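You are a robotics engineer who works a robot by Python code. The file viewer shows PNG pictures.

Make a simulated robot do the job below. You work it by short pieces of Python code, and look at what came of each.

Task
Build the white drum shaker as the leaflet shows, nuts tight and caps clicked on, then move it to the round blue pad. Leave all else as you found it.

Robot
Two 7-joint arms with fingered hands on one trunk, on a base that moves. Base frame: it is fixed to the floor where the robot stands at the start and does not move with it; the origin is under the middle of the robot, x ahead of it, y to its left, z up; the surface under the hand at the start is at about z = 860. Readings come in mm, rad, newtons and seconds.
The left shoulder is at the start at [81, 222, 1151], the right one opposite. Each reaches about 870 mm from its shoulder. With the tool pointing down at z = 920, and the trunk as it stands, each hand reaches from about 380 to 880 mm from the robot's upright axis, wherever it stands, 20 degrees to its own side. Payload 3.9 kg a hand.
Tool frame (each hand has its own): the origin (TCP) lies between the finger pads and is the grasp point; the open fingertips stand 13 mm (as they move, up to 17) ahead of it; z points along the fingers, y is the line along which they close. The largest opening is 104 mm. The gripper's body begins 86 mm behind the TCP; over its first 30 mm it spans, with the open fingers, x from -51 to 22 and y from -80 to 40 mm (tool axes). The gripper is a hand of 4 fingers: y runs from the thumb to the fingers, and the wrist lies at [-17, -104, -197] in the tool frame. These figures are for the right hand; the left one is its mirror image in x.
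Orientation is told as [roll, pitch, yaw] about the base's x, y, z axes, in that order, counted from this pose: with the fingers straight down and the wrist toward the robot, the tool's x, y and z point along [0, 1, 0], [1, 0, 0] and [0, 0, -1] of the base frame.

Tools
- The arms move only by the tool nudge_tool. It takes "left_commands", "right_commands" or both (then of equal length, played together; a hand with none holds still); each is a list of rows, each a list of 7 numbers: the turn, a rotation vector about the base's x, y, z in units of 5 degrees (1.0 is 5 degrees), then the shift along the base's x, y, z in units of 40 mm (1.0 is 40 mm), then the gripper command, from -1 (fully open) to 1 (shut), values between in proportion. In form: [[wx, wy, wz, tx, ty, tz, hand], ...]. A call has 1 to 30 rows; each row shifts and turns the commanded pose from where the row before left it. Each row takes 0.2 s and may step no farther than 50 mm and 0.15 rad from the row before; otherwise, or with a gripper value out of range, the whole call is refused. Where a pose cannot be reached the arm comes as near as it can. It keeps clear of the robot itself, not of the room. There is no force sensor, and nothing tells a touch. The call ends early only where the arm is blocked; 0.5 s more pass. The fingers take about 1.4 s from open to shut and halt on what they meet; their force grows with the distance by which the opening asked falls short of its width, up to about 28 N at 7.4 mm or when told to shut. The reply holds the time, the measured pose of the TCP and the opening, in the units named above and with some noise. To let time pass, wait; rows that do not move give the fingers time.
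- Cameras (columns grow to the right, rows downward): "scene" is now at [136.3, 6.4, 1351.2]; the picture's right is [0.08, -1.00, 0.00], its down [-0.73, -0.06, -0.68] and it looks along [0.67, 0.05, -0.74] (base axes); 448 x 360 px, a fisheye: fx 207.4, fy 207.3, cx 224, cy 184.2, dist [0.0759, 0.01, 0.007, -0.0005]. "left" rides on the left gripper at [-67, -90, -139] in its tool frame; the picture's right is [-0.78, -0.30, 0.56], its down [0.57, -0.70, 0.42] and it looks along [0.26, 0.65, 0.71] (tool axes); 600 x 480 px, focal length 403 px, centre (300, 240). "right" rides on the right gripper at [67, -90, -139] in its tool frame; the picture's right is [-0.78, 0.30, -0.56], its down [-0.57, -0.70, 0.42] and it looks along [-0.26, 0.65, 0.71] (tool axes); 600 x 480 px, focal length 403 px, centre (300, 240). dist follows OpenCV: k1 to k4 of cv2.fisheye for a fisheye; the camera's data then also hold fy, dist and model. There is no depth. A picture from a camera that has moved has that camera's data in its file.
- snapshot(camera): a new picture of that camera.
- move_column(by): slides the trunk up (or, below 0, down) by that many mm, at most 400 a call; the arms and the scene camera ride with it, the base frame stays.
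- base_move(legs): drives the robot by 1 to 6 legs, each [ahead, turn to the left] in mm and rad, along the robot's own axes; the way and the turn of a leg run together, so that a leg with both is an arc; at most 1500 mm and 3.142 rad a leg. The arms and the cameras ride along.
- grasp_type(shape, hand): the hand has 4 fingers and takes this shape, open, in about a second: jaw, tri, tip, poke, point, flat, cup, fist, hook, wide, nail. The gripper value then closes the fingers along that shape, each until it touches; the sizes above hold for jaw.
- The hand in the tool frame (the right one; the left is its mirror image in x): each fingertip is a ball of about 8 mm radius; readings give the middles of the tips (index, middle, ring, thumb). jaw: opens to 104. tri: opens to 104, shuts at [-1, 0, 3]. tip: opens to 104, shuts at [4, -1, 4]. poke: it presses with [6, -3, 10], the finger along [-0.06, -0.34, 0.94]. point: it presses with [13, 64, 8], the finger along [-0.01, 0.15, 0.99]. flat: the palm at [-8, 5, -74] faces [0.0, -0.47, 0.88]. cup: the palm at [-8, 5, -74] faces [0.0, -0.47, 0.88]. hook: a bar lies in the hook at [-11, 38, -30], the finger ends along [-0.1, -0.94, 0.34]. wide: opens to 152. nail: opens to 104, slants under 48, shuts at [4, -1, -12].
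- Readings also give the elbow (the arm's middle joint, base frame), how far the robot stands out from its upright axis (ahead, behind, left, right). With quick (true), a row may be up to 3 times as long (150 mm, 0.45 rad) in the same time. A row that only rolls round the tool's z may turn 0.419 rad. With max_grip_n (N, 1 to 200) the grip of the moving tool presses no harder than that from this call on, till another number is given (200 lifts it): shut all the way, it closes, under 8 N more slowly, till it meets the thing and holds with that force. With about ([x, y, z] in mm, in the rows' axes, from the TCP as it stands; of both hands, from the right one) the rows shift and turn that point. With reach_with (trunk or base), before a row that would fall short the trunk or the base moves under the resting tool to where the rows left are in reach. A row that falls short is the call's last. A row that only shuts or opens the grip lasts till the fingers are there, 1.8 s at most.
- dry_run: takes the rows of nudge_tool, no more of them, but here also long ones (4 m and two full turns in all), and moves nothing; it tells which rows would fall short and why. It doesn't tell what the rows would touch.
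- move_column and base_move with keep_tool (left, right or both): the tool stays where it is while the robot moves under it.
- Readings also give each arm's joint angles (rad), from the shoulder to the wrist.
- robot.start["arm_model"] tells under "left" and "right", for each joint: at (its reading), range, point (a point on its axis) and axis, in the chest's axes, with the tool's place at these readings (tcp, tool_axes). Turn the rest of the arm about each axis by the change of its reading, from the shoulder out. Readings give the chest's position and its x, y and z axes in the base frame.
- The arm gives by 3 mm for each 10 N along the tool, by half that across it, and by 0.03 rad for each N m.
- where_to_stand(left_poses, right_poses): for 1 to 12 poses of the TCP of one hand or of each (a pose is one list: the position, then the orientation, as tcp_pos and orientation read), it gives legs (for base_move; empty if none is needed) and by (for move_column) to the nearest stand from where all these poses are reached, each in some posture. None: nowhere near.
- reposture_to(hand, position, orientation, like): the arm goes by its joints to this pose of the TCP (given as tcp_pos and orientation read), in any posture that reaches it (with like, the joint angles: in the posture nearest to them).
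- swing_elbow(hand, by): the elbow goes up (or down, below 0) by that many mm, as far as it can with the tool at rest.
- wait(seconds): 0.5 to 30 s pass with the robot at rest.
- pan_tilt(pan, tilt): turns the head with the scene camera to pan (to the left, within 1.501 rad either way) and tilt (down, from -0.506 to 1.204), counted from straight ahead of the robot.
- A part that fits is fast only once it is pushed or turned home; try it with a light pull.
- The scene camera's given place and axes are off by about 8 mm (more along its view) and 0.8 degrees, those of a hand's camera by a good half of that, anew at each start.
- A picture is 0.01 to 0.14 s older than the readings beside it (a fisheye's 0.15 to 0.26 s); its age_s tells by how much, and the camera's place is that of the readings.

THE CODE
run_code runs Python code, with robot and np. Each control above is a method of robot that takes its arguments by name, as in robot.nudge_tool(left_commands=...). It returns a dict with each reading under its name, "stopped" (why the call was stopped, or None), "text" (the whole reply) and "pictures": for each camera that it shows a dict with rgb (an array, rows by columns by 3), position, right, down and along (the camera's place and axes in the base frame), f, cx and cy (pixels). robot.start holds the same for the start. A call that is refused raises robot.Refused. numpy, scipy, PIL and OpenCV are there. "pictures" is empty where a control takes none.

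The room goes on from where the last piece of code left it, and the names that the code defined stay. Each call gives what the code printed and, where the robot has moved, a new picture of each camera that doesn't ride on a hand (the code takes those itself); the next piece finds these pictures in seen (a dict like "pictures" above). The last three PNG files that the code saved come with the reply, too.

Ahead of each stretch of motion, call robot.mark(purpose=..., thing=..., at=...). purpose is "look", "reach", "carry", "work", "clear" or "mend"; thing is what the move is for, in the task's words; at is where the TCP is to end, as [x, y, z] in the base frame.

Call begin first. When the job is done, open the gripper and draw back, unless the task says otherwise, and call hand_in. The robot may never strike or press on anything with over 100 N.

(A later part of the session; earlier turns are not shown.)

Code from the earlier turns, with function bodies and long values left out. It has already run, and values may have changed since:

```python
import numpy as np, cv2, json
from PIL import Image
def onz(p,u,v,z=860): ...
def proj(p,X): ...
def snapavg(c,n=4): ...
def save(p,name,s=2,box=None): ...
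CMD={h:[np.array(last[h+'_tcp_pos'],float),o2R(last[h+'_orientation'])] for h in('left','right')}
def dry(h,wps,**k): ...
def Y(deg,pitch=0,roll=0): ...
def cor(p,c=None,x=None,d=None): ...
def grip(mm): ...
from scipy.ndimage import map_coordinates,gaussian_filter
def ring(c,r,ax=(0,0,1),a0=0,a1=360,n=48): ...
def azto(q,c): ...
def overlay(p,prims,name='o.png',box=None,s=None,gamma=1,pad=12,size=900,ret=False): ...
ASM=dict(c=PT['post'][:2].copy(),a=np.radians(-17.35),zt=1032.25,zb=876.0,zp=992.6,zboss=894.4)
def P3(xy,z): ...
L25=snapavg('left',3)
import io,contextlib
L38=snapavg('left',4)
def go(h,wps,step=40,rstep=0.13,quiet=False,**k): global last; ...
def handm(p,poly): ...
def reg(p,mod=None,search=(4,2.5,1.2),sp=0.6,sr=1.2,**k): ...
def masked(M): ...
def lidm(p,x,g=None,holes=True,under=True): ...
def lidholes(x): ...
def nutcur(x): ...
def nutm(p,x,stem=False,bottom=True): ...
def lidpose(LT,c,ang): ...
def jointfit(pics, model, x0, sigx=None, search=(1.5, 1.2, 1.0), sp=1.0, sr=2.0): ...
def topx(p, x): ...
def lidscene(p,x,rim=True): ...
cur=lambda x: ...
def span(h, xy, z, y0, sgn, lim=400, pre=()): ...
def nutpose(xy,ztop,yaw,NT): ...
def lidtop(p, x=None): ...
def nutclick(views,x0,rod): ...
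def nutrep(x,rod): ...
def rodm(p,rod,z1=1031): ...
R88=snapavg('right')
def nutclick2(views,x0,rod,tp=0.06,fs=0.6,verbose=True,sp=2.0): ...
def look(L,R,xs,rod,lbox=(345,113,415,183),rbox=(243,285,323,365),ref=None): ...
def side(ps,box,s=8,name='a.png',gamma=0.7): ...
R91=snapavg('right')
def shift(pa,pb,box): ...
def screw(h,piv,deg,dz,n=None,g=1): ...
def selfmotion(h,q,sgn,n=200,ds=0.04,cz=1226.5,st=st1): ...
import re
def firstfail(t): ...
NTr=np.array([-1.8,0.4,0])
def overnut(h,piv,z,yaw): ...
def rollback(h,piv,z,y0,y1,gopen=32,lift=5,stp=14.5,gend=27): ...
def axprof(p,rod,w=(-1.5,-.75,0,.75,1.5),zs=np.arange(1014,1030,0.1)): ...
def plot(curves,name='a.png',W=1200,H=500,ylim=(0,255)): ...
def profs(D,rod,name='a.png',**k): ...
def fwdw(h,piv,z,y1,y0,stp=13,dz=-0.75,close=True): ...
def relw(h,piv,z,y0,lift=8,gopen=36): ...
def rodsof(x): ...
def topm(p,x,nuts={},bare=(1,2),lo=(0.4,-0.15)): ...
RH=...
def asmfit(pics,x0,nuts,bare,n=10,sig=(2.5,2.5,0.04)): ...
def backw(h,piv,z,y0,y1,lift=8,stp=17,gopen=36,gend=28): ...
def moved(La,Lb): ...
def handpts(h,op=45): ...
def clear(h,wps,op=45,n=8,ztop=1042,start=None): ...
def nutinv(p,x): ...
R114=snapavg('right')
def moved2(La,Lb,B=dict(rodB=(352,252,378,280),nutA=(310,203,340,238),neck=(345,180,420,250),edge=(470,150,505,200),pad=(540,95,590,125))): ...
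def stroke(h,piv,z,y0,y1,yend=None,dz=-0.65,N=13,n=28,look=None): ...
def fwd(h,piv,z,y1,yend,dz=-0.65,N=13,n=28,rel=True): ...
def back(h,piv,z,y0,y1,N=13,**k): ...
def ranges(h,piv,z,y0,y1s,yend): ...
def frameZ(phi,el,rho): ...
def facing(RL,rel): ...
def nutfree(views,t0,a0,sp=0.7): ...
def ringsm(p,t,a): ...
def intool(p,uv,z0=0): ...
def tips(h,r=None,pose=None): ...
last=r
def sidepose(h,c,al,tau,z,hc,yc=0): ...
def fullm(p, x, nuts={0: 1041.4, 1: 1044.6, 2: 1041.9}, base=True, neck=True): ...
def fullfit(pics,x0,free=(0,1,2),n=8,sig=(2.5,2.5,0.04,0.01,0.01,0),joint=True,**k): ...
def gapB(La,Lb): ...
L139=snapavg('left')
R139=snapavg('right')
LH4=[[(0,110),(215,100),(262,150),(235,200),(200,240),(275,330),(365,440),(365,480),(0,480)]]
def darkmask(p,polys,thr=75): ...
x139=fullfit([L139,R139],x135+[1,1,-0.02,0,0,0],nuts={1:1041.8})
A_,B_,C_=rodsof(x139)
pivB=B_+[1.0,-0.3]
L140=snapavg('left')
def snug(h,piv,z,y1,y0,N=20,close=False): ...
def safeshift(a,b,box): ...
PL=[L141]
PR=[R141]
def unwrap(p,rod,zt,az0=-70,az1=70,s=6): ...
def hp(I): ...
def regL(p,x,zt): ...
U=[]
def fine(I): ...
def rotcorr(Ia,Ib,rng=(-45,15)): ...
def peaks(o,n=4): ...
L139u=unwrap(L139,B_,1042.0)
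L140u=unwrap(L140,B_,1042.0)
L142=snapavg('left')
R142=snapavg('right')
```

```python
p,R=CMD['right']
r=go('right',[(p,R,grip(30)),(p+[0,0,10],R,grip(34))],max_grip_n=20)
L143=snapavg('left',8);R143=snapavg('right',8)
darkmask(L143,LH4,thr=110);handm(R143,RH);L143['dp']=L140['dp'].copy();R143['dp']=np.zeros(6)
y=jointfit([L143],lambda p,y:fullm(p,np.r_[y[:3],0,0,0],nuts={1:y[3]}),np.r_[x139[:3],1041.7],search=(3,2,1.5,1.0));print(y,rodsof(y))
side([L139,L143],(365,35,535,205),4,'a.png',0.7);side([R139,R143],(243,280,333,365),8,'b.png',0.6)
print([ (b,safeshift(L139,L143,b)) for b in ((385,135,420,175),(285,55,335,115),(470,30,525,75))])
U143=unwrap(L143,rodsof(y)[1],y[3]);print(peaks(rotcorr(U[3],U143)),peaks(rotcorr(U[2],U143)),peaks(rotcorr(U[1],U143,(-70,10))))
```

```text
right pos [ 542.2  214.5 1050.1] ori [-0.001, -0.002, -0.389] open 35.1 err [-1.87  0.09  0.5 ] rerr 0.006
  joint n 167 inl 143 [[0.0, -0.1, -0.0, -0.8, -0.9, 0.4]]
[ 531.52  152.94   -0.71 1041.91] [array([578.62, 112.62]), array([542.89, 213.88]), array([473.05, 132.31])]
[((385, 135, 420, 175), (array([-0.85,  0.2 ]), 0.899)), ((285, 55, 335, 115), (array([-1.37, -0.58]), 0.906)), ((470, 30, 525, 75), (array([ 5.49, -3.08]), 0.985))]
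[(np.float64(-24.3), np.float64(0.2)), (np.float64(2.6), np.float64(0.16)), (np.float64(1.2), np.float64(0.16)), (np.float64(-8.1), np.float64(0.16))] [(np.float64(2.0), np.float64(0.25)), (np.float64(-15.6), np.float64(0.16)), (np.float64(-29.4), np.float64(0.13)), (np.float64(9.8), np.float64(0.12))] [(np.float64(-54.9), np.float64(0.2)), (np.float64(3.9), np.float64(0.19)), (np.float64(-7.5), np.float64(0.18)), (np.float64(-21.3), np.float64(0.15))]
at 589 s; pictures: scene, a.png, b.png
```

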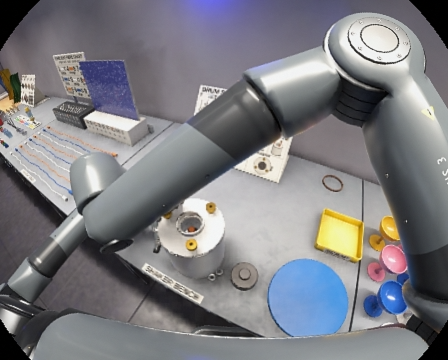

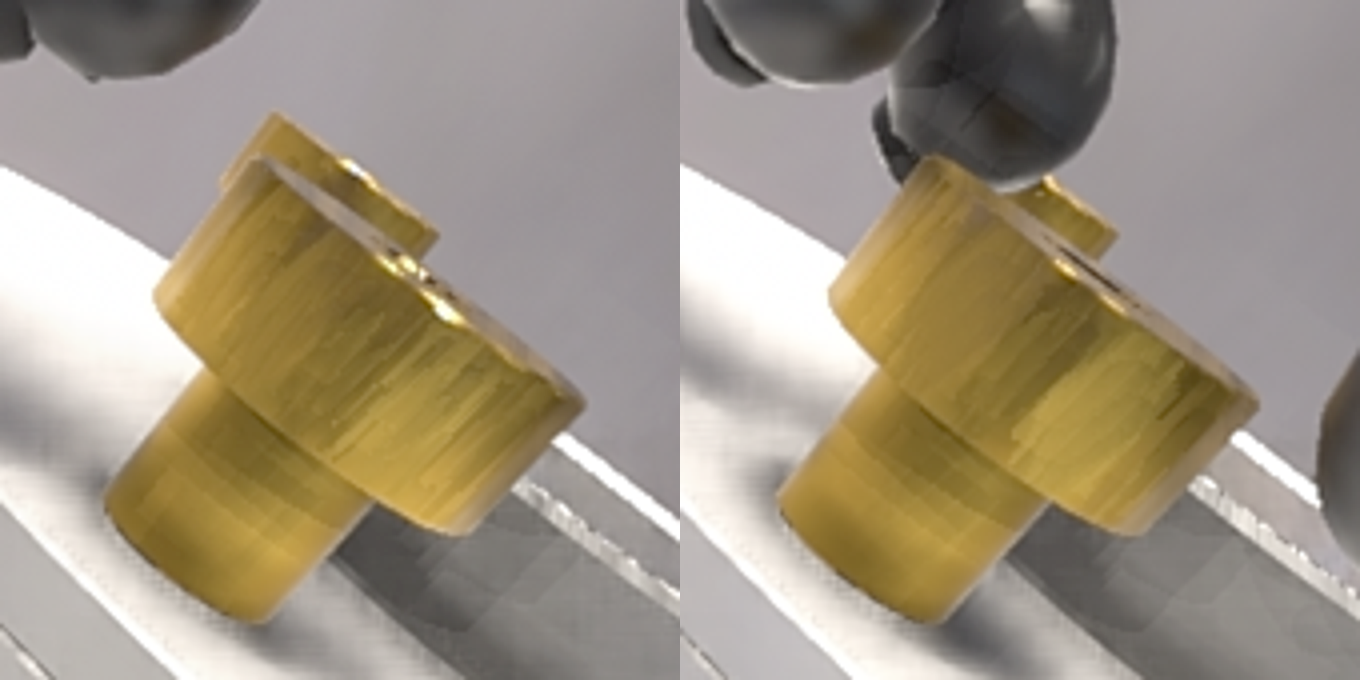

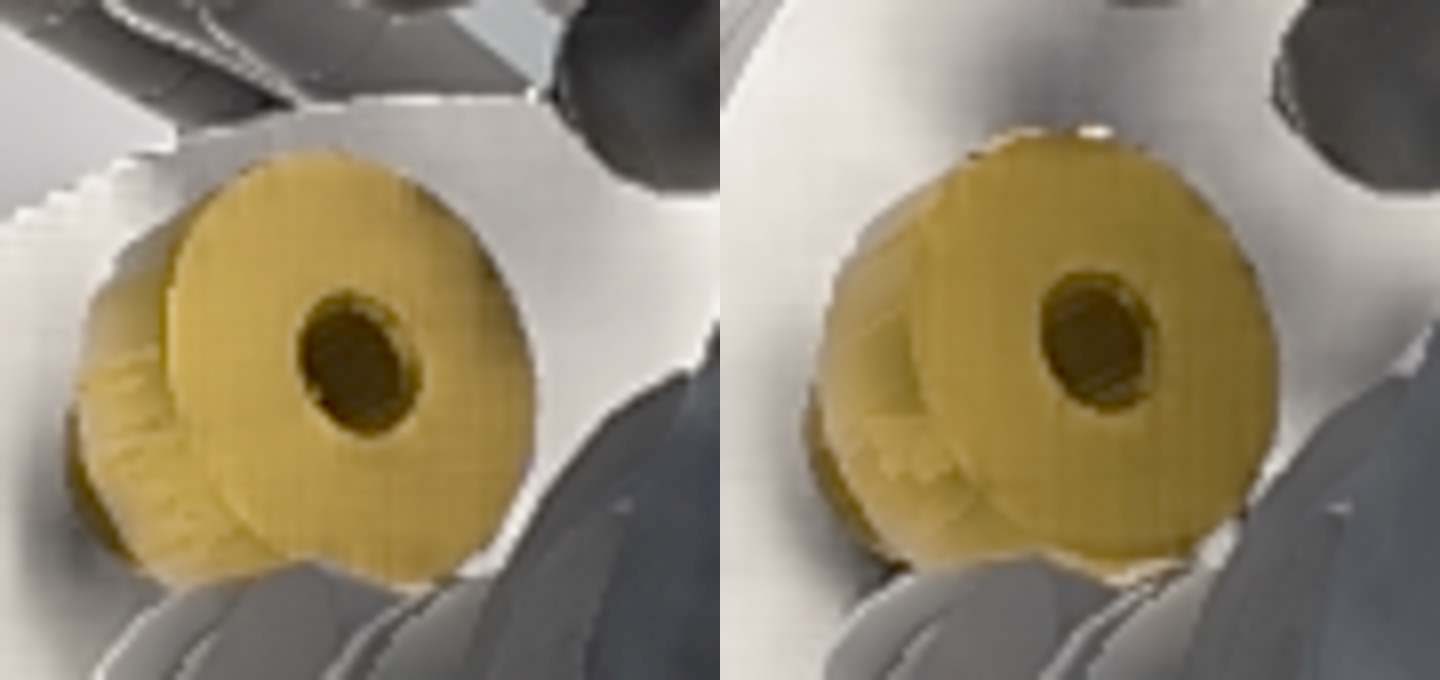

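```python
pivB=rodsof(y)[1]+[1.0,-0.3];pRel=(CMD['right'][0].copy(),CMD['right'][1].copy())
r=go('right',backw('right',pivB,1039.6,-22,28,lift=10,gopen=34,gend=29),rstep=0.41,max_grip_n=26)
r=snug('right',pivB,1039.6,28,-22,N=26,close=True)
L144=snapavg('left');R144=snapavg('right')
p,R=CMD['right']
r=go('right',[(p,R,grip(30)),(*pRel,grip(34))],max_grip_n=20)
L145=snapavg('left',8);R145=snapavg('right',8)
darkmask(L145,LH4,thr=110);L145['dp']=L143['dp'].copy()
y2=jointfit([L145],lambda p,y:fullm(p,np.r_[y[:3],0,0,0],nuts={1:y[3]}),y,search=(3,2,1.5,1.0));print(y2,rodsof(y2))
print(peaks(rotcorr(U143,unwrap(L145,rodsof(y2)[1],y2[3]),(-60,10))))
side([L143,L145],(385,55,535,205),5,'a.png',0.7);side([R144,R145],(243,280,333,365),8,'b.png',0.6)
```

```text
right pos [ 541.6  214.1 1040.2] ori [-0.004, -0.003, 0.48] open 29.0 err [-1.09 -0.89  0.6 ] rerr 0.010
right pos [ 546.2  214.7 1038.1] ori [0.005, -0.002, -0.396] open 6.0 err [ 2.01 -0.7  -1.5 ] rerr 0.013
   yaw -22 [[6.3, 8.0, 2.7], [-11.3, 0.1, -2.0], [2.7, -2.0, -1.5]]
right pos [ 542.8  215.3 1053.6] ori [0.006, 0.0, -0.396] open 34.5 err [-1.27  0.89  4.  ] rerr 0.013
  joint n 28 inl 18 [[-0.5, 0.7, 0.5, -0.7, -0.6, 0.1]]
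[ 532.16  155.13   -0.68 1041.63] [array([580.34, 116.12]), array([541.85, 216.37]), array([474.28, 132.9 ])]
[(np.float64(-17.7), np.float64(0.12)), (np.float64(1.3), np.float64(0.12)), (np.float64(-52.6), np.float64(0.11)), (np.float64(-15.9), np.float64(0.1))]
at 598 s; pictures: scene, a.png, b.png
```

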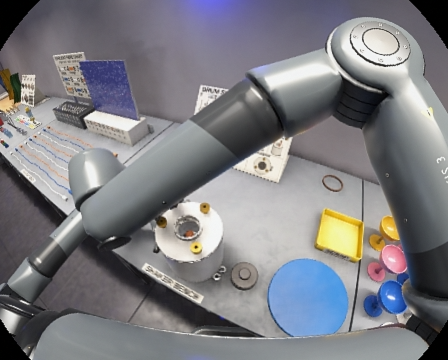

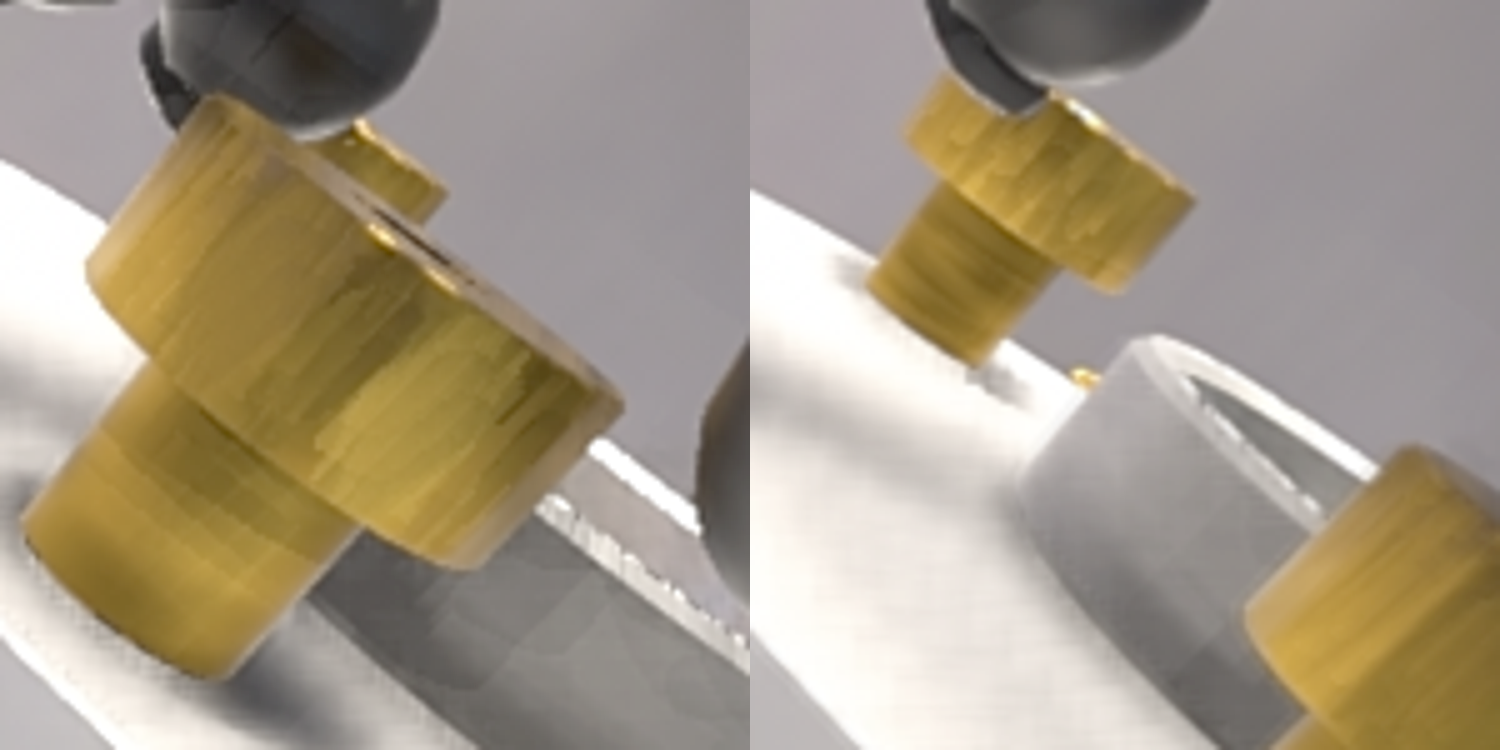

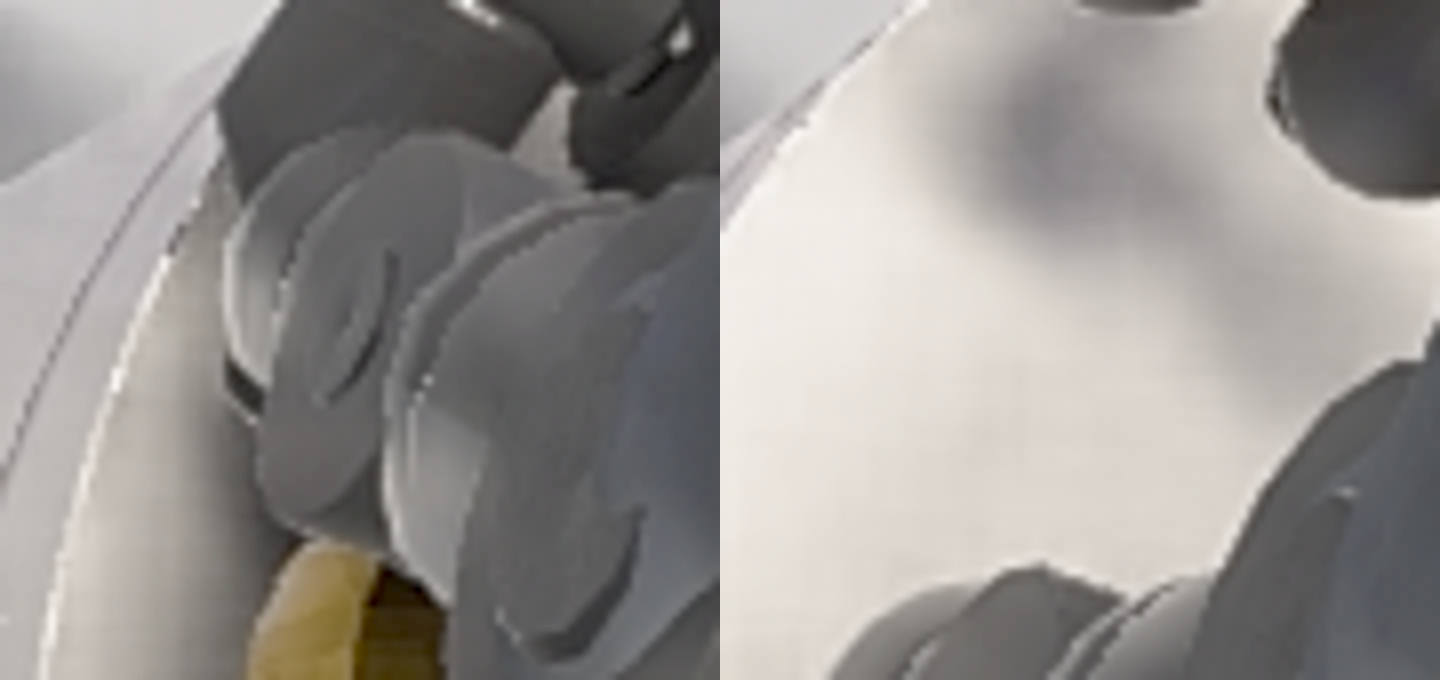

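```python
import inspect
S146=snapavg('scene',6);L146=snapavg('left');R146=snapavg('right')
save(S146,'a.png',s=5,box=(100,150,280,330));save(L146,'b.png',s=1.6);save(R146,'c.png',s=1.6)
print(last['text'])
```

```text
time_s: 595.3
left_tcp_pos: [546.5, 189.3, 937.7]
left_orientation: [-1.188, -0.004, -0.527]
left_opening: 151.4
left_shape: wide
left_fingertips: [[-14.6, 82.7, -13.8], [11.3, 84.8, -13.2], [37.6, 83.2, -17.2], [0.2, -83.7, -13.9]]
left_joint angles: [-0.03, 0.974, -0.208, 1.974, 2.149, -1.114, -0.042]
left_elbow: [214.0, 473.7, 1056.3]
right_tcp_pos: [542.8, 215.3, 1053.6]
right_orientation: [0.006, 0.0, -0.396]
right_opening: 34.5
right_shape: tri
right_fingertips: [[9.6, 24.6, 4.0], [-10.9, 24.3, 3.9], [-30.7, -6.2, -54.0], [-0.1, -29.2, 3.5]]
right_joint angles: [2.135, 0.236, -1.602, 1.909, 1.578, -1.569, 2.548]
right_elbow: [507.6, -79.7, 1387.2]
right joints allow a turn about the tool's z of: [0.524, -1.745]
trunk travel left (down, up): [-679.0, 261.0]
robot x, y, heading: [169.1, 14.0, 0.101]
stands out: [506.0, 235.0, 538.0, 291.0]
chest position: [166.2, 11.3, 1225.7]
chest axes: [[0.9951, 0.0985, 0.0012], [-0.0985, 0.9951, -0.0001], [-0.0012, -0.0001, 1.0]]
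head pan, tilt: [0.077, 0.829]
at 603 s; pictures: a.png, b.png, c.png
```

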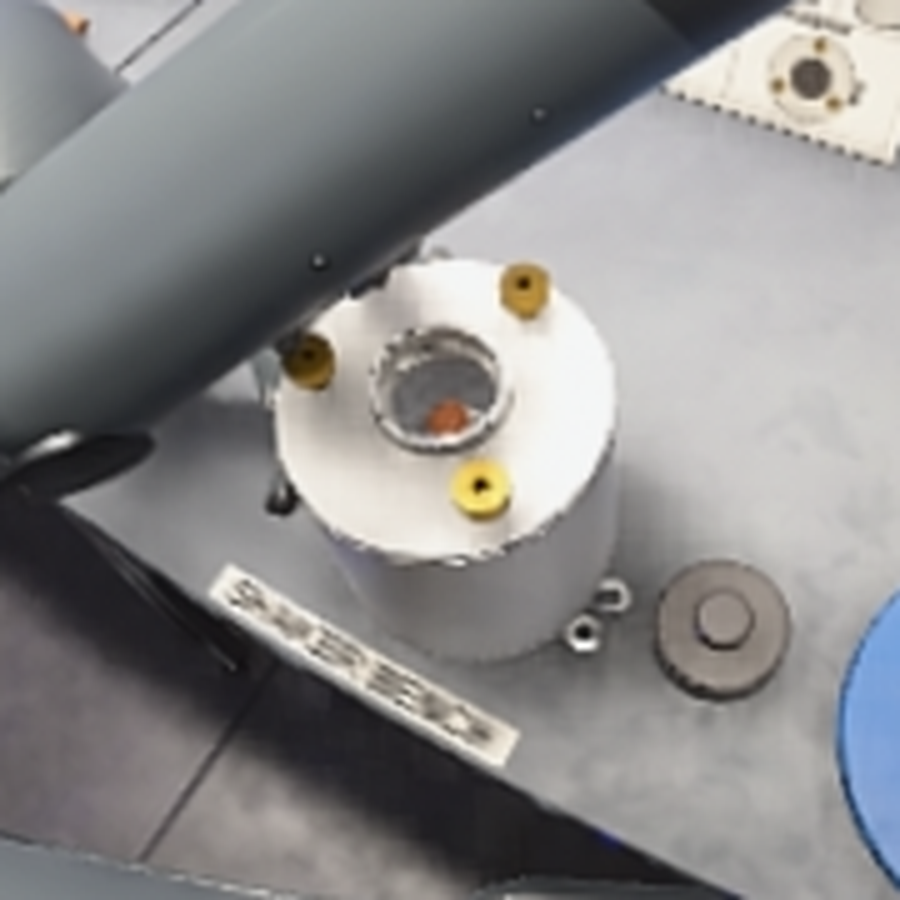

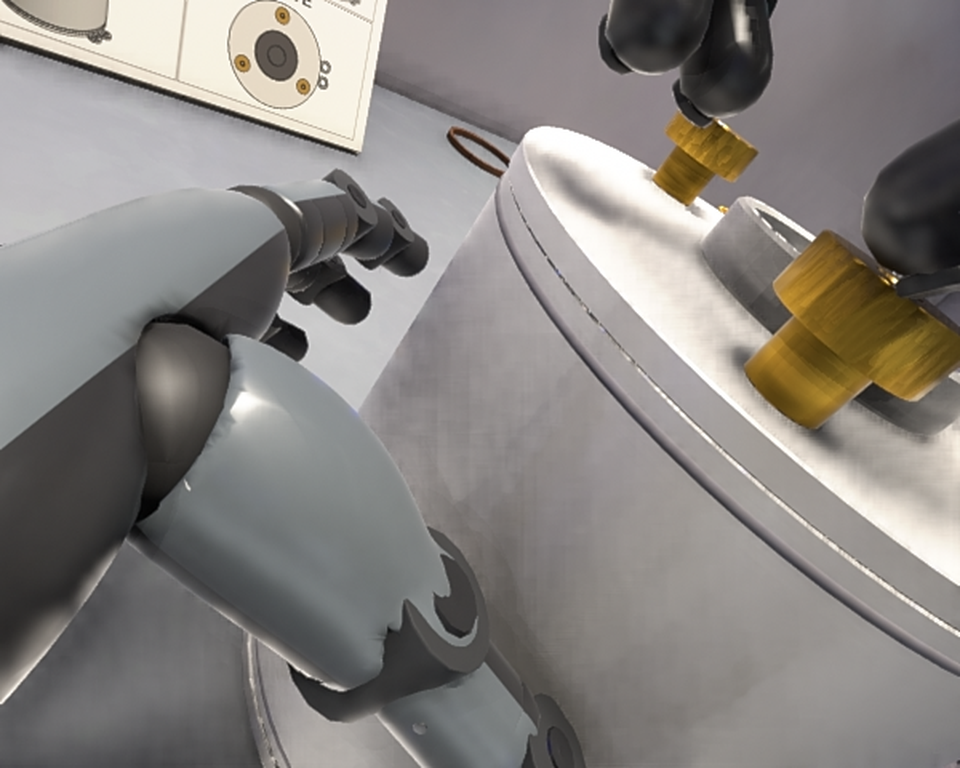

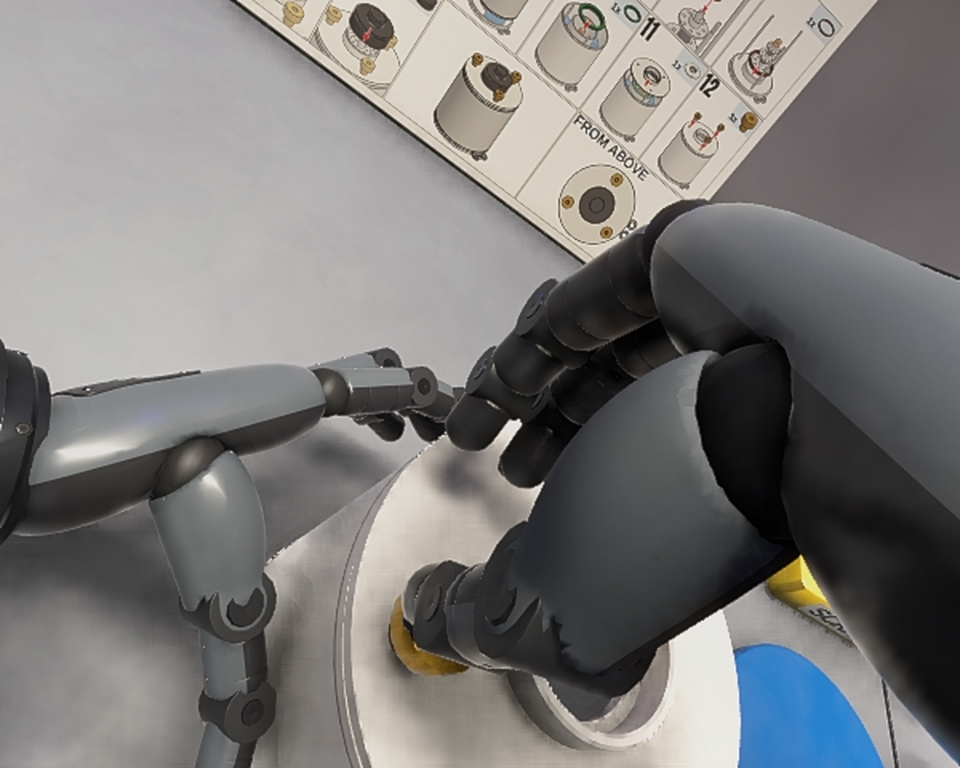

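```python
q=cor(S146)
pts=[onz(q,100+x/5,150+y/5,1041.7) for x,y in [(524,286),(309,357),(481,487)]]
print(pts, np.mean(pts,0))
c=np.mean(pts,0)[:2];print([np.degrees(np.arctan2(p[1]-c[1],p[0]-c[0])) for p in pts],[np.linalg.norm(p[:2]-c) for p in pts])
```

```text
[array([ 574.81,  124.28, 1041.7 ]), array([ 516.93,  214.13, 1041.7 ]), array([ 468.54,  119.22, 1041.7 ])] [ 520.09  152.55 1041.7 ]
[np.float64(-27.318717629354243), np.float64(92.9399650733071), np.float64(-147.12169789528897)] [np.float64(61.586600201132505), np.float64(61.67022032306583), np.float64(61.38732993831578)]
at 603 s; pictures: none, as the robot has not moved
```

```python
x0=[520.1,152.5,np.radians(-27.2),0,0,0]
NZ={0:1041.5,1:1041.7,2:1041.9}
y3=fullfit([S146,L146,R146],x0,nuts=NZ)
y3t=fullfit([S146,L146,R146],y3,free=(0,1,2,3,4),nuts=NZ,n=3)
for p,n in((S146,'a.png'),(L146,'b.png'),(R146,'c.png')):
    overlay(p,fullm(p,y3,nuts=NZ),n,box=None if p is S146 else (0,0,600,480),s=None if p is S146 else 2)
```

```text
[(16817, [519.053, 154.464, -0.476, 0.0, 0.0, 0.0]), (16813, [519.06, 154.458, -0.476, 0.0, 0.0, 0.0]), (16804, [519.039, 154.437, -0.475, 0.0, 0.0, 0.0])]
  joint n 751 inl 575 [[-1.0, 0.6, 0.9, -1.0, -1.5, 0.6], [-0.1, 0.1, 0.0, 2.3, 1.6, 0.5], [0.6, 0.6, 1.0, 0.9, -0.9, 0.7]]
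[519.1  154.06] [-27.16   0.     0.  ] 0.0 [array([574.26, 125.76]), array([516.03, 215.99]), array([467.  , 120.44])]
[(17796, [519.039, 154.079, -0.474, 0.0, -0.0, 0.0]), (17794, [519.044, 154.074, -0.474, 0.0, -0.0, 0.0]), (17473, [519.034, 153.926, -0.478, 0.001, 0.001, 0.0])]
  joint n 750 inl 581 [[-1.0, 0.6, 0.9, -1.1, -1.6, 0.5], [-0.1, -0.1, -0.1, 0.5, 1.3, -0.6], [0.5, 0.7, 1.1, 0.7, -0.9, 0.4]]
[518.63 154.39] [-27.14   0.13  -0.08] 0.0 [array([573.8, 126.1]), array([515.54, 216.31]), array([466.54, 120.75])]
a.png (143, 190, 234, 293) 8
b.png (0, 0, 600, 480) 2
c.png (0, 0, 600, 480) 2
at 603 s; pictures: a.png, b.png, c.png
```

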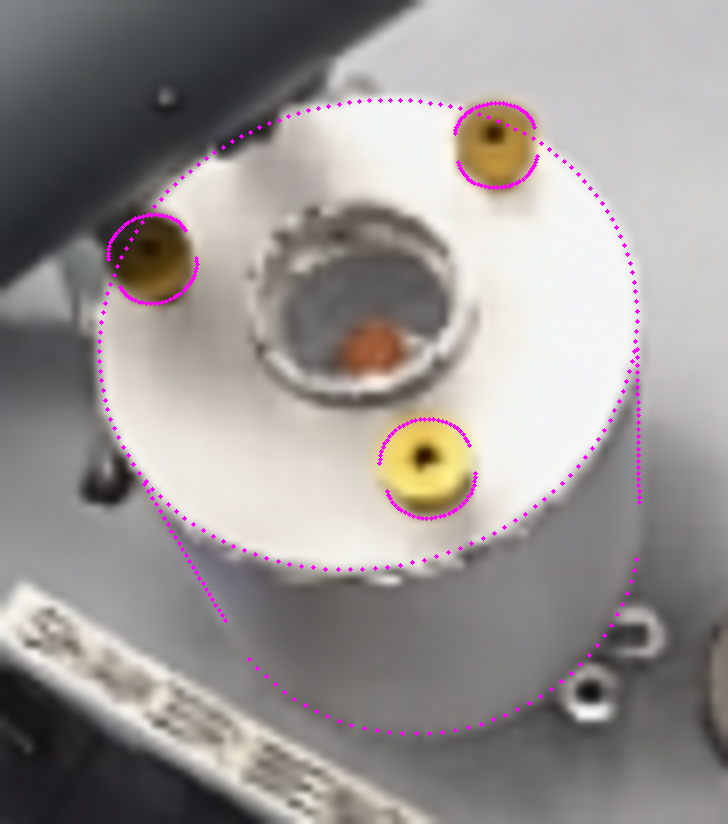

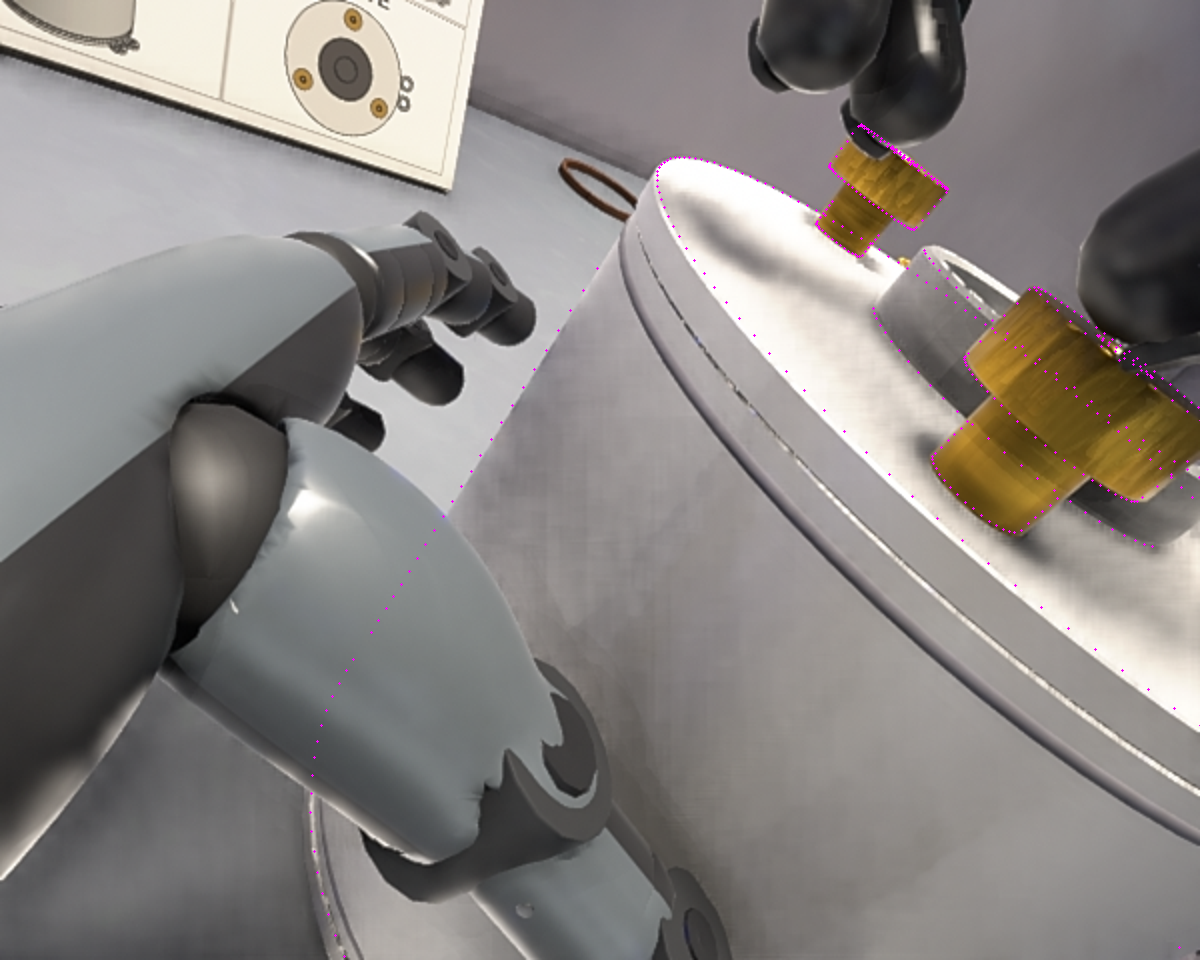

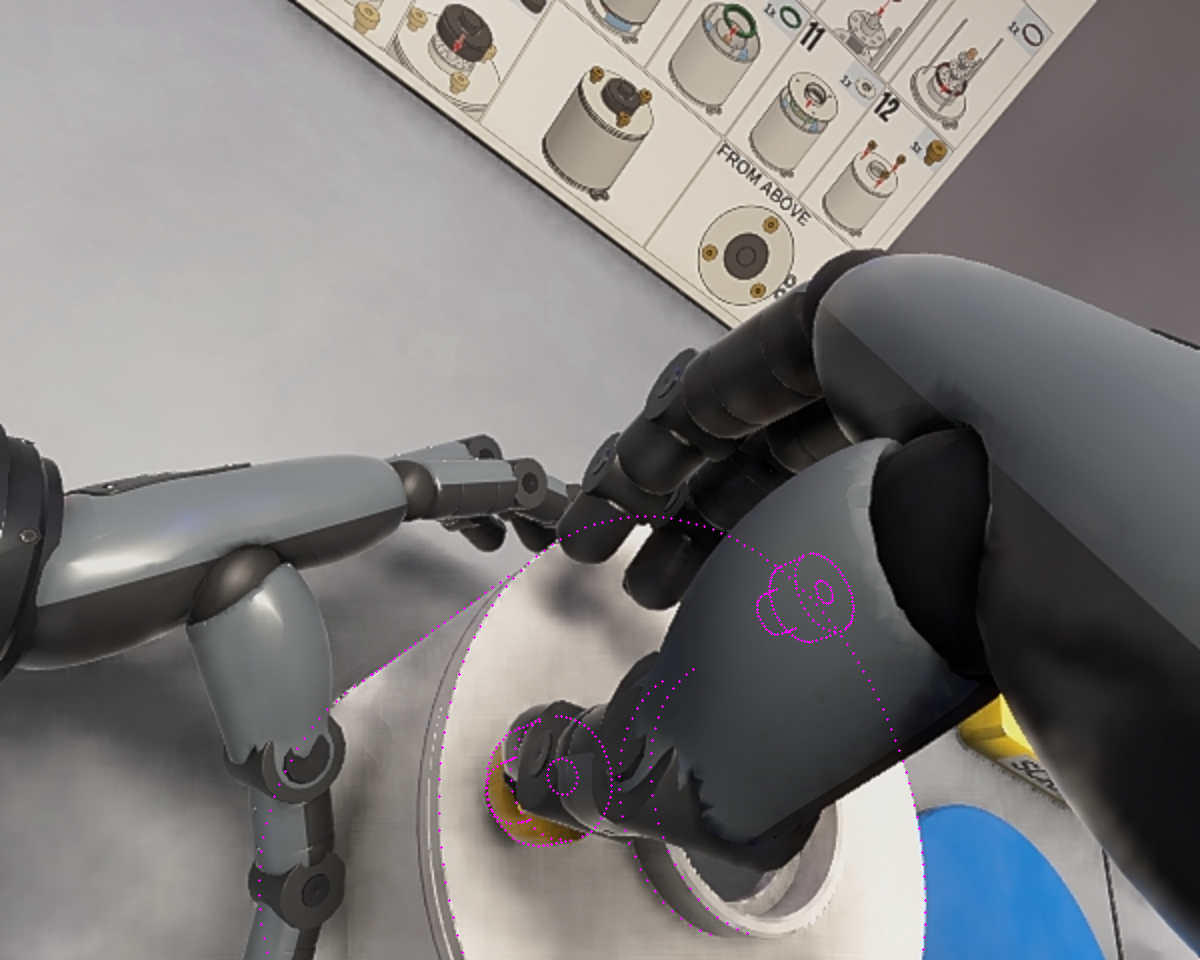

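```python
ASM['c']=y3[:2].copy();ASM['a']=y3[2];A_,B_,C_=rodsof(y3)
q=cor(S146)
E=[onz(q,100+x/5,150+y/5,862.5) for x,y in [(60,503),(205,593),(495,770),(745,897)]];print(E)
print([onz(q,100+x/5,150+y/5,862.5) for x,y in [(230,563),(522,735)]])
```

```text
[array([476.64, 423.97, 862.5 ]), array([445.24, 305.18, 862.5 ]), array([384.3 , 114.63, 862.5 ]), array([340.34, -22.51, 862.5 ])]
[array([466.93, 296.83, 862.5 ]), array([405.58, 104.51, 862.5 ])]
at 603 s; pictures: none, as the robot has not moved
```

```python
h='right';pivC=C_+[1,-0.5];print(pivC,NTr)
def toC(y1,zg):
    p,R=CMD['right'];w=[(p+[0,0,16],R,grip(36))]
    n=10;p1,_=overnut(h,pivC,zg+18,y1)
    for i in range(1,n+1):
        s=i/n;w.append((p+[0,0,18]+(p1-p-[0,0,18])*s+[0,0,8*np.sin(np.pi*s)],Y(-22+(y1+22)*s),grip(36)))
    w.append((*overnut(h,pivC,zg,y1),grip(30)))
    return w
for y1 in(140,165,175):
    w=toC(y1,1039.6);ys=np.linspace(y1,-50,17)[1:]
    print(y1,dry(h,w+[overnut(h,pivC,1039.6,y) for y in ys],rstep=0.6))
```

```text
[468.   119.94] [-1.8  0.4  0. ]
140 right hand would fall short: row 21, 22, 23 (row 21: joint 4, 6 at its end (1 is at the shoulder); short by 1.0 mm and 0.087 rad; another posture of the arm reaches the last pose; with reach_with the robot looks for a place from which the rows are in reach)
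right fingertips at the last pose, as now bent (base frame): [[490.0, 109.0, 1036.0], [476.0, 95.0, 1036.0], [441.0, 108.0, 1094.0], [452.0, 142.0, 1036.0]]
165 right hand would fall short: row 22, 23, 24 (row 22: joint 4, 6 at its end (1 is at the shoulder); short by 1.0 mm and 0.122 rad; another posture of the arm reaches the last pose; with reach_with the robot looks for a place from which the rows are in reach)
right fingertips at the last pose, as now bent (base frame): [[491.0, 109.0, 1036.0], [476.0, 96.0, 1036.0], [441.0, 108.0, 1094.0], [452.0, 142.0, 1036.0]]
175 right hand would fall short: row 22, 23, 24 (row 22: joint 4, 6 at its end (1 is at the shoulder); short by 1.0 mm and 0.07 rad; another posture of the arm reaches the last pose; with reach_with the robot looks for a place from which the rows are in reach)
right fingertips at the last pose, as now bent (base frame): [[490.0, 109.0, 1036.0], [476.0, 95.0, 1036.0], [441.0, 108.0, 1094.0], [452.0, 142.0, 1036.0]]
at 606 s; pictures: scene
```

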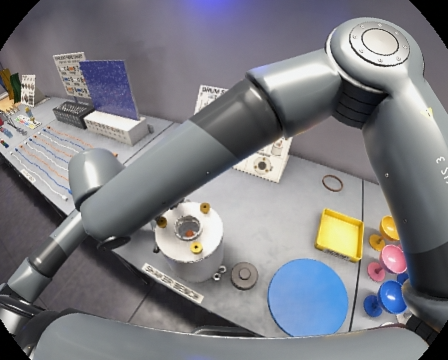

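```python
capP=np.array([489,8,880.])
vis=[]
for n,p in list(globals().items()):
    if isinstance(p,dict) and 'rgb' in p and 'cam' in p and re.match(r'^[LRS]\d+\w*$',n):
        try:
            uv=proj(cor(p),capP[None])[0];d=np.linalg.norm(np.array(p['position'])-capP)
            if 20<uv[0]<p['rgb'].shape[1]-20 and 20<uv[1]<p['rgb'].shape[0]-20 and np.dot(capP-p['position'],p['along'])>0 and p['cam']!='scene': vis.append((round(d),n,uv.round(),np.round(p['position'])))
        except Exception as e: pass
vis.sort(key=lambda t:t[0])
for v in vis: print(v)
T=[]
for d,n,uv,_ in vis[:30]:
    r=int(403*60/d);im=Image.fromarray(globals()[n]['rgb']).crop((int(uv[0]-r),int(uv[1]-r),int(uv[0]+r),int(uv[1]+r))).resize((200,200),Image.BICUBIC);a=np.array(im);cv2.putText(a,n,(3,16),0,0.6,(255,0,0),2);T.append(a)
while len(T)%6:T.append(T[0]*0)
Image.fromarray(np.vstack([np.hstack(T[i:i+6]) for i in range(0,len(T),6)])).save('a.png')
```

```text
ay([ 504.,  295., 1111.]))
(369, 'R118', array([166., 215.]), array([ 588.,  192., 1184.]))
(374, 'R8', array([425., 449.]), array([ 493.,  292., 1123.]))
(376, 'L133', array([435., 333.]), array([ 528.,  339., 1054.]))
(383, 'L25', array([316., 197.]), array([ 510.,  300., 1127.]))
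(387, 'R136', array([ 83., 142.]), array([ 656.,  182., 1183.]))
(390, 'R7', array([402., 451.]), array([ 493.,  292., 1148.]))
(393, 'R45', array([401., 351.]), array([ 541.,  307., 1130.]))
(393, 'R122', array([324., 372.]), array([ 440.,  253., 1184.]))
(394, 'R120', array([319., 353.]), array([ 452.,  257., 1184.]))
(395, 'R44', array([400., 351.]), array([ 540.,  307., 1133.]))
(395, 'R119', array([322., 357.]), array([ 449.,  256., 1185.]))
(396, 'R91', array([151., 155.]), array([ 717.,  131., 1180.]))
(396, 'R130', array([ 43., 129.]), array([ 654.,  202., 1183.]))
(397, 'R90', array([148., 157.]), array([ 714.,  132., 1182.]))
(401, 'R89', array([147., 159.]), array([ 716.,  132., 1187.]))
(401, 'R103', array([176., 158.]), array([ 717.,  146., 1180.]))
(402, 'R97', array([178., 159.]), array([ 718.,  144., 1181.]))
(403, 'R93', array([176., 161.]), array([ 716.,  146., 1183.]))
(403, 'R100', array([178., 160.]), array([ 717.,  146., 1182.]))
(403, 'R117', array([300., 322.]), array([ 477.,  260., 1194.]))
(405, 'R43', array([386., 354.]), array([ 539.,  306., 1149.]))
(405, 'R88', array([144., 162.]), array([ 714.,  133., 1192.]))
(405, 'R129', array([ 40., 137.]), array([ 655.,  201., 1194.]))
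(408, 'R68', array([ 47., 226.]), array([ 650.,  -87., 1243.]))
(409, 'R60', array([ 47., 226.]), array([ 650.,  -88., 1243.]))
(409, 'R61', array([ 47., 226.]), array([ 650.,  -88., 1243.]))
(409, 'R62', array([ 47., 226.]), array([ 650.,  -88., 1243.]))
(409, 'R63', array([ 47., 226.]), array([ 650.,  -88., 1243.]))
(409, 'R64', array([ 47., 226.]), array([ 650.,  -88., 1243.]))
(409, 'R69', array([ 47., 226.]), array([ 650.,  -88., 1243.]))
(409, 'R70', array([ 47., 226.]), array([ 650.,  -88., 1243.]))
(409, 'R71', array([ 47., 226.]), array([ 650.,  -88., 1243.]))
(409, 'R87', array([146., 165.]), array([ 710.,  137., 1200.]))
(409, 'R128', array([ 36., 129.]), array([ 646.,  204., 1203.]))
(412, 'L84', array([313., 214.]), array([ 513.,  299., 1171.]))
(417, 'L24', array([335., 208.]), array([ 508.,  290., 1186.]))
(419, 'R6', array([368., 453.]), array([ 493.,  292., 1188.]))
(421, 'L35', array([347., 211.]), array([ 501.,  292., 1191.]))
(421, 'L83', array([319., 221.]), array([ 514.,  299., 1183.]))
(422, 'L51', array([375., 123.]), array([ 447.,  320., 1161.]))
(430, 'L82', array([323., 229.]), array([ 514.,  299., 1196.]))
(431, 'R105', array([372., 362.]), array([ 634.,  280., 1181.]))
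(431, 'R109', array([375., 368.]), array([ 638.,  280., 1179.]))
(433, 'R107', array([374., 368.]), array([ 639.,  281., 1181.]))
(435, 'R95', array([364., 364.]), array([ 632.,  279., 1188.]))
(437, 'R102', array([368., 364.]), array([ 635.,  280., 1190.]))
(438, 'R96', array([368., 365.]), array([ 632.,  281., 1191.]))
(439, 'R106', array([369., 365.]), array([ 637.,  280., 1192.]))
(439, 'R110', array([370., 367.]), array([ 636.,  282., 1190.]))
(440, 'L31', array([260., 186.]), array([ 509.,  375., 1121.]))
(440, 'R108', array([366., 367.]), array([ 636.,  282., 1192.]))
(442, 'L30', array([502., 113.]), array([ 355.,  299., 1184.]))
(443, 'R137', array([379., 363.]), array([ 536.,  325., 1186.]))
(443, 'R138', array([379., 356.]), array([ 540.,  325., 1185.]))
(447, 'L52', array([389., 144.]), array([ 445.,  320., 1197.]))
(451, 'L62', array([318., 349.]), array([ 517.,  262., 1252.]))
(455, 'R131', array([395., 390.]), array([ 522.,  348., 1182.]))
(455, 'R134', array([397., 390.]), array([ 522.,  349., 1180.]))
(455, 'R135', array([396., 390.]), array([ 522.,  349., 1180.]))
(456, 'R133', array([396., 390.]), array([ 522.,  348., 1182.]))
(460, 'L61', array([324., 352.]), array([ 518.,  260., 1264.]))
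(462, 'L60', array([328., 351.]), array([ 515.,  261., 1266.]))
(465, 'L71', array([308., 259.]), array([ 602.,  412., 1080.]))
(470, 'L70', array([314., 268.]), array([ 600.,  412., 1093.]))
(479, 'L32', array([298., 215.]), array([ 507.,  375., 1187.]))
(489, 'L50', array([412., 174.]), array([ 444.,  321., 1253.]))
(499, 'L49', array([415., 178.]), array([ 446.,  322., 1265.]))
(502, 'L48', array([420., 181.]), array([ 447.,  323., 1270.]))
(503, 'L114', array([504., 223.]), array([ 441.,  440., 1131.]))
(503, 'L115', array([503., 224.]), array([ 442.,  441., 1132.]))
(503, 'L116', array([503., 224.]), array([ 442.,  441., 1132.]))
(503, 'L117', array([504., 223.]), array([ 443.,  441., 1132.]))
(503, 'L118', array([503., 223.]), array([ 443.,  441., 1132.]))
(503, 'L119', array([503., 223.]), array([ 443.,  441., 1132.]))
(503, 'L121', array([502., 223.]), array([ 442.,  442., 1131.]))
(503, 'L122', array([502., 224.]), array([ 442.,  441., 1131.]))
(504, 'L120', array([502., 224.]), array([ 441.,  442., 1131.]))
(507, 'R42', array([302., 380.]), array([ 536.,  301., 1292.]))
(511, 'L3', array([406., 142.]), array([ 591.,  442., 1130.]))
(511, 'L6', array([406., 141.]), array([ 591.,  442., 1130.]))
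(511, 'L16', array([406., 142.]), array([ 591.,  442., 1130.]))
(511, 'L20', array([407., 142.]), array([ 592.,  442., 1130.]))
(511, 'L29', array([408., 143.]), array([ 592.,  441., 1132.]))
(511, 'L33', array([407., 143.]), array([ 592.,  441., 1131.]))
(512, 'L7', array([406., 142.]), array([ 591.,  443., 1130.]))
(512, 'L8', array([406., 141.]), array([ 591.,  443., 1130.]))
(512, 'L9', array([406., 141.]), array([ 592.,  442., 1130.]))
(512, 'L17', array([407., 141.]), array([ 592.,  442., 1130.]))
(512, 'L18', array([406., 141.]), array([ 592.,  442., 1130.]))
(512, 'L19', array([406., 142.]), array([ 591.,  442., 1130.]))
(522, 'L69', array([365., 320.]), array([ 598.,  410., 1196.]))
(548, 'L102', array([498., 174.]), array([ 633.,  479., 1122.]))
(549, 'L98', array([495., 175.]), array([ 632.,  480., 1122.]))
(549, 'L99', array([496., 175.]), array([ 632.,  480., 1122.]))
(549, 'L100', array([497., 173.]), array([ 632.,  480., 1122.]))
(549, 'L101', array([498., 174.]), array([ 632.,  480., 1122.]))
(549, 'L103', array([498., 173.]), array([ 633.,  480., 1121.]))
(549, 'L104', array([498., 173.]), array([ 633.,  479., 1121.]))
(550, 'L88', array([498., 174.]), array([ 633.,  480., 1122.]))
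(550, 'L89', array([498., 174.]), array([ 633.,  480., 1122.]))
(550, 'L90', array([498., 174.]), array([ 633.,  481., 1122.]))
(550, 'L91', array([498., 174.]), array([ 633.,  480., 1122.]))
(550, 'L92', array([496., 175.]), array([ 630.,  482., 1122.]))
(550, 'L93', array([497., 173.]), array([ 633.,  481., 1121.]))
(550, 'L94', array([498., 175.]), array([ 632.,  480., 1123.]))
(550, 'L95', array([498., 175.]), array([ 633.,  480., 1123.]))
(550, 'L96', array([497., 173.]), array([ 633.,  480., 1123.]))
(550, 'L97', array([496., 173.]), array([ 633.,  480., 1121.]))
(550, 'L105', array([498., 173.]), array([ 633.,  480., 1122.]))
(550, 'L106', array([497., 173.]), array([ 633.,  480., 1122.]))
(550, 'L107', array([498., 172.]), array([ 634.,  481., 1121.]))
(550, 'L108', array([497., 174.]), array([ 632.,  481., 1122.]))
(550, 'L109', array([499., 174.]), array([ 633.,  480., 1123.]))
(550, 'L110', array([498., 173.]), array([ 634.,  480., 1122.]))
(551, 'L87', array([498., 175.]), array([ 634.,  482., 1122.]))
(563, 'L72', array([399., 139.]), array([ 670.,  433., 1202.]))
(563, 'L75', array([398., 137.]), array([ 670.,  433., 1202.]))
(564, 'L77', array([398., 137.]), array([ 670.,  433., 1204.]))
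(565, 'L56', array([469.,  90.]), array([ 578.,  405., 1272.]))
(565, 'L57', array([470.,  90.]), array([ 579.,  404., 1273.]))
(565, 'L59', array([470.,  90.]), array([ 578.,  403., 1273.]))
(565, 'L76', array([398., 138.]), array([ 670.,  433., 1204.]))
(565, 'L78', array([399., 138.]), array([ 670.,  433., 1204.]))
(632, 'L68', array([546., 199.]), array([ 589.,  507., 1254.]))
at 606 s; pictures: a.png
```

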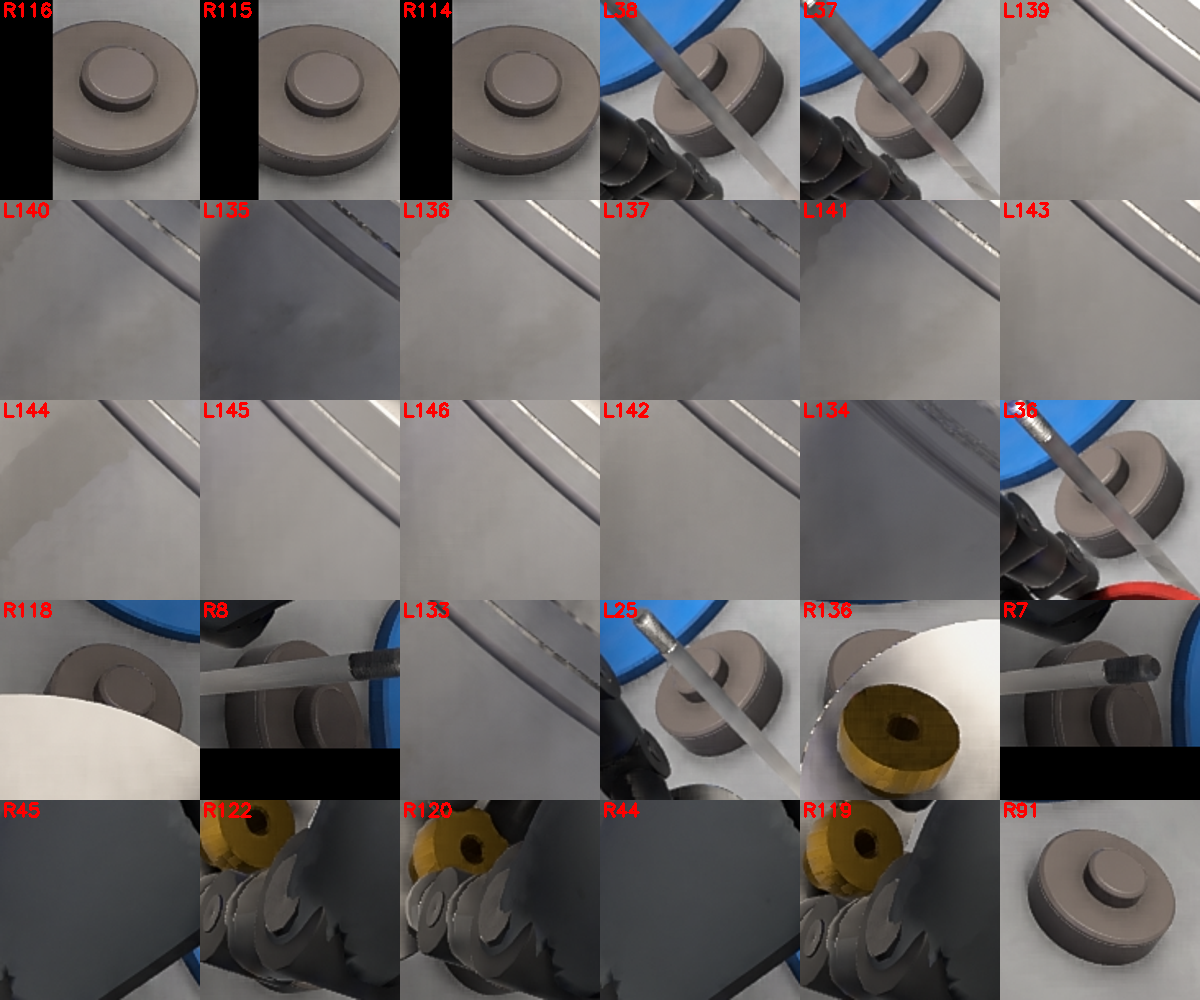

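```python
def dcap(p,x,a=np.array([0,0,1.])):
    # x: cx,cy,R,ztop(body),Rk,zk,zbottom
    q=cor(p);o=P3(x[:2],0);az=azto(q,o+[0,0,880]);at=lambda z:P3(x[:2],z)
    E=[ring(at(x[6]),x[2],a,a0=az-65,a1=az+65,n=30),ring(at(x[3]-0.4),x[2]-0.4,a,n=70),ring(at(x[5]-0.4),x[4]-0.4,a,n=40),ring(at(x[3]),x[4],a,a0=az-70,a1=az+70,n=20)]
    return [(p,P,T) for P,T in E]
x=[489,8,37.5,881,15,890,862.5]
ims=[overlay(p,dcap(p,x),ret=True,size=500) for p in (R114,R91,L25,R88,L38,S146)]
H=max(i.shape[0] for i in ims);W=max(i.shape[1] for i in ims)
def grid(ims,name='a.png',cols=3):
    H=max(i.shape[0] for i in ims);W=max(i.shape[1] for i in ims);T=[np.pad(i,((0,H-i.shape[0]),(0,W-i.shape[1]),(0,0))) for i in ims]
    while len(T)%cols:T.append(T[0]*0)
    Image.fromarray(np.vstack([np.hstack(T[i:i+cols]) for i in range(0,len(T),cols)])).save(name)
grid(ims)
```

```text
at 606 s; pictures: a.png
```

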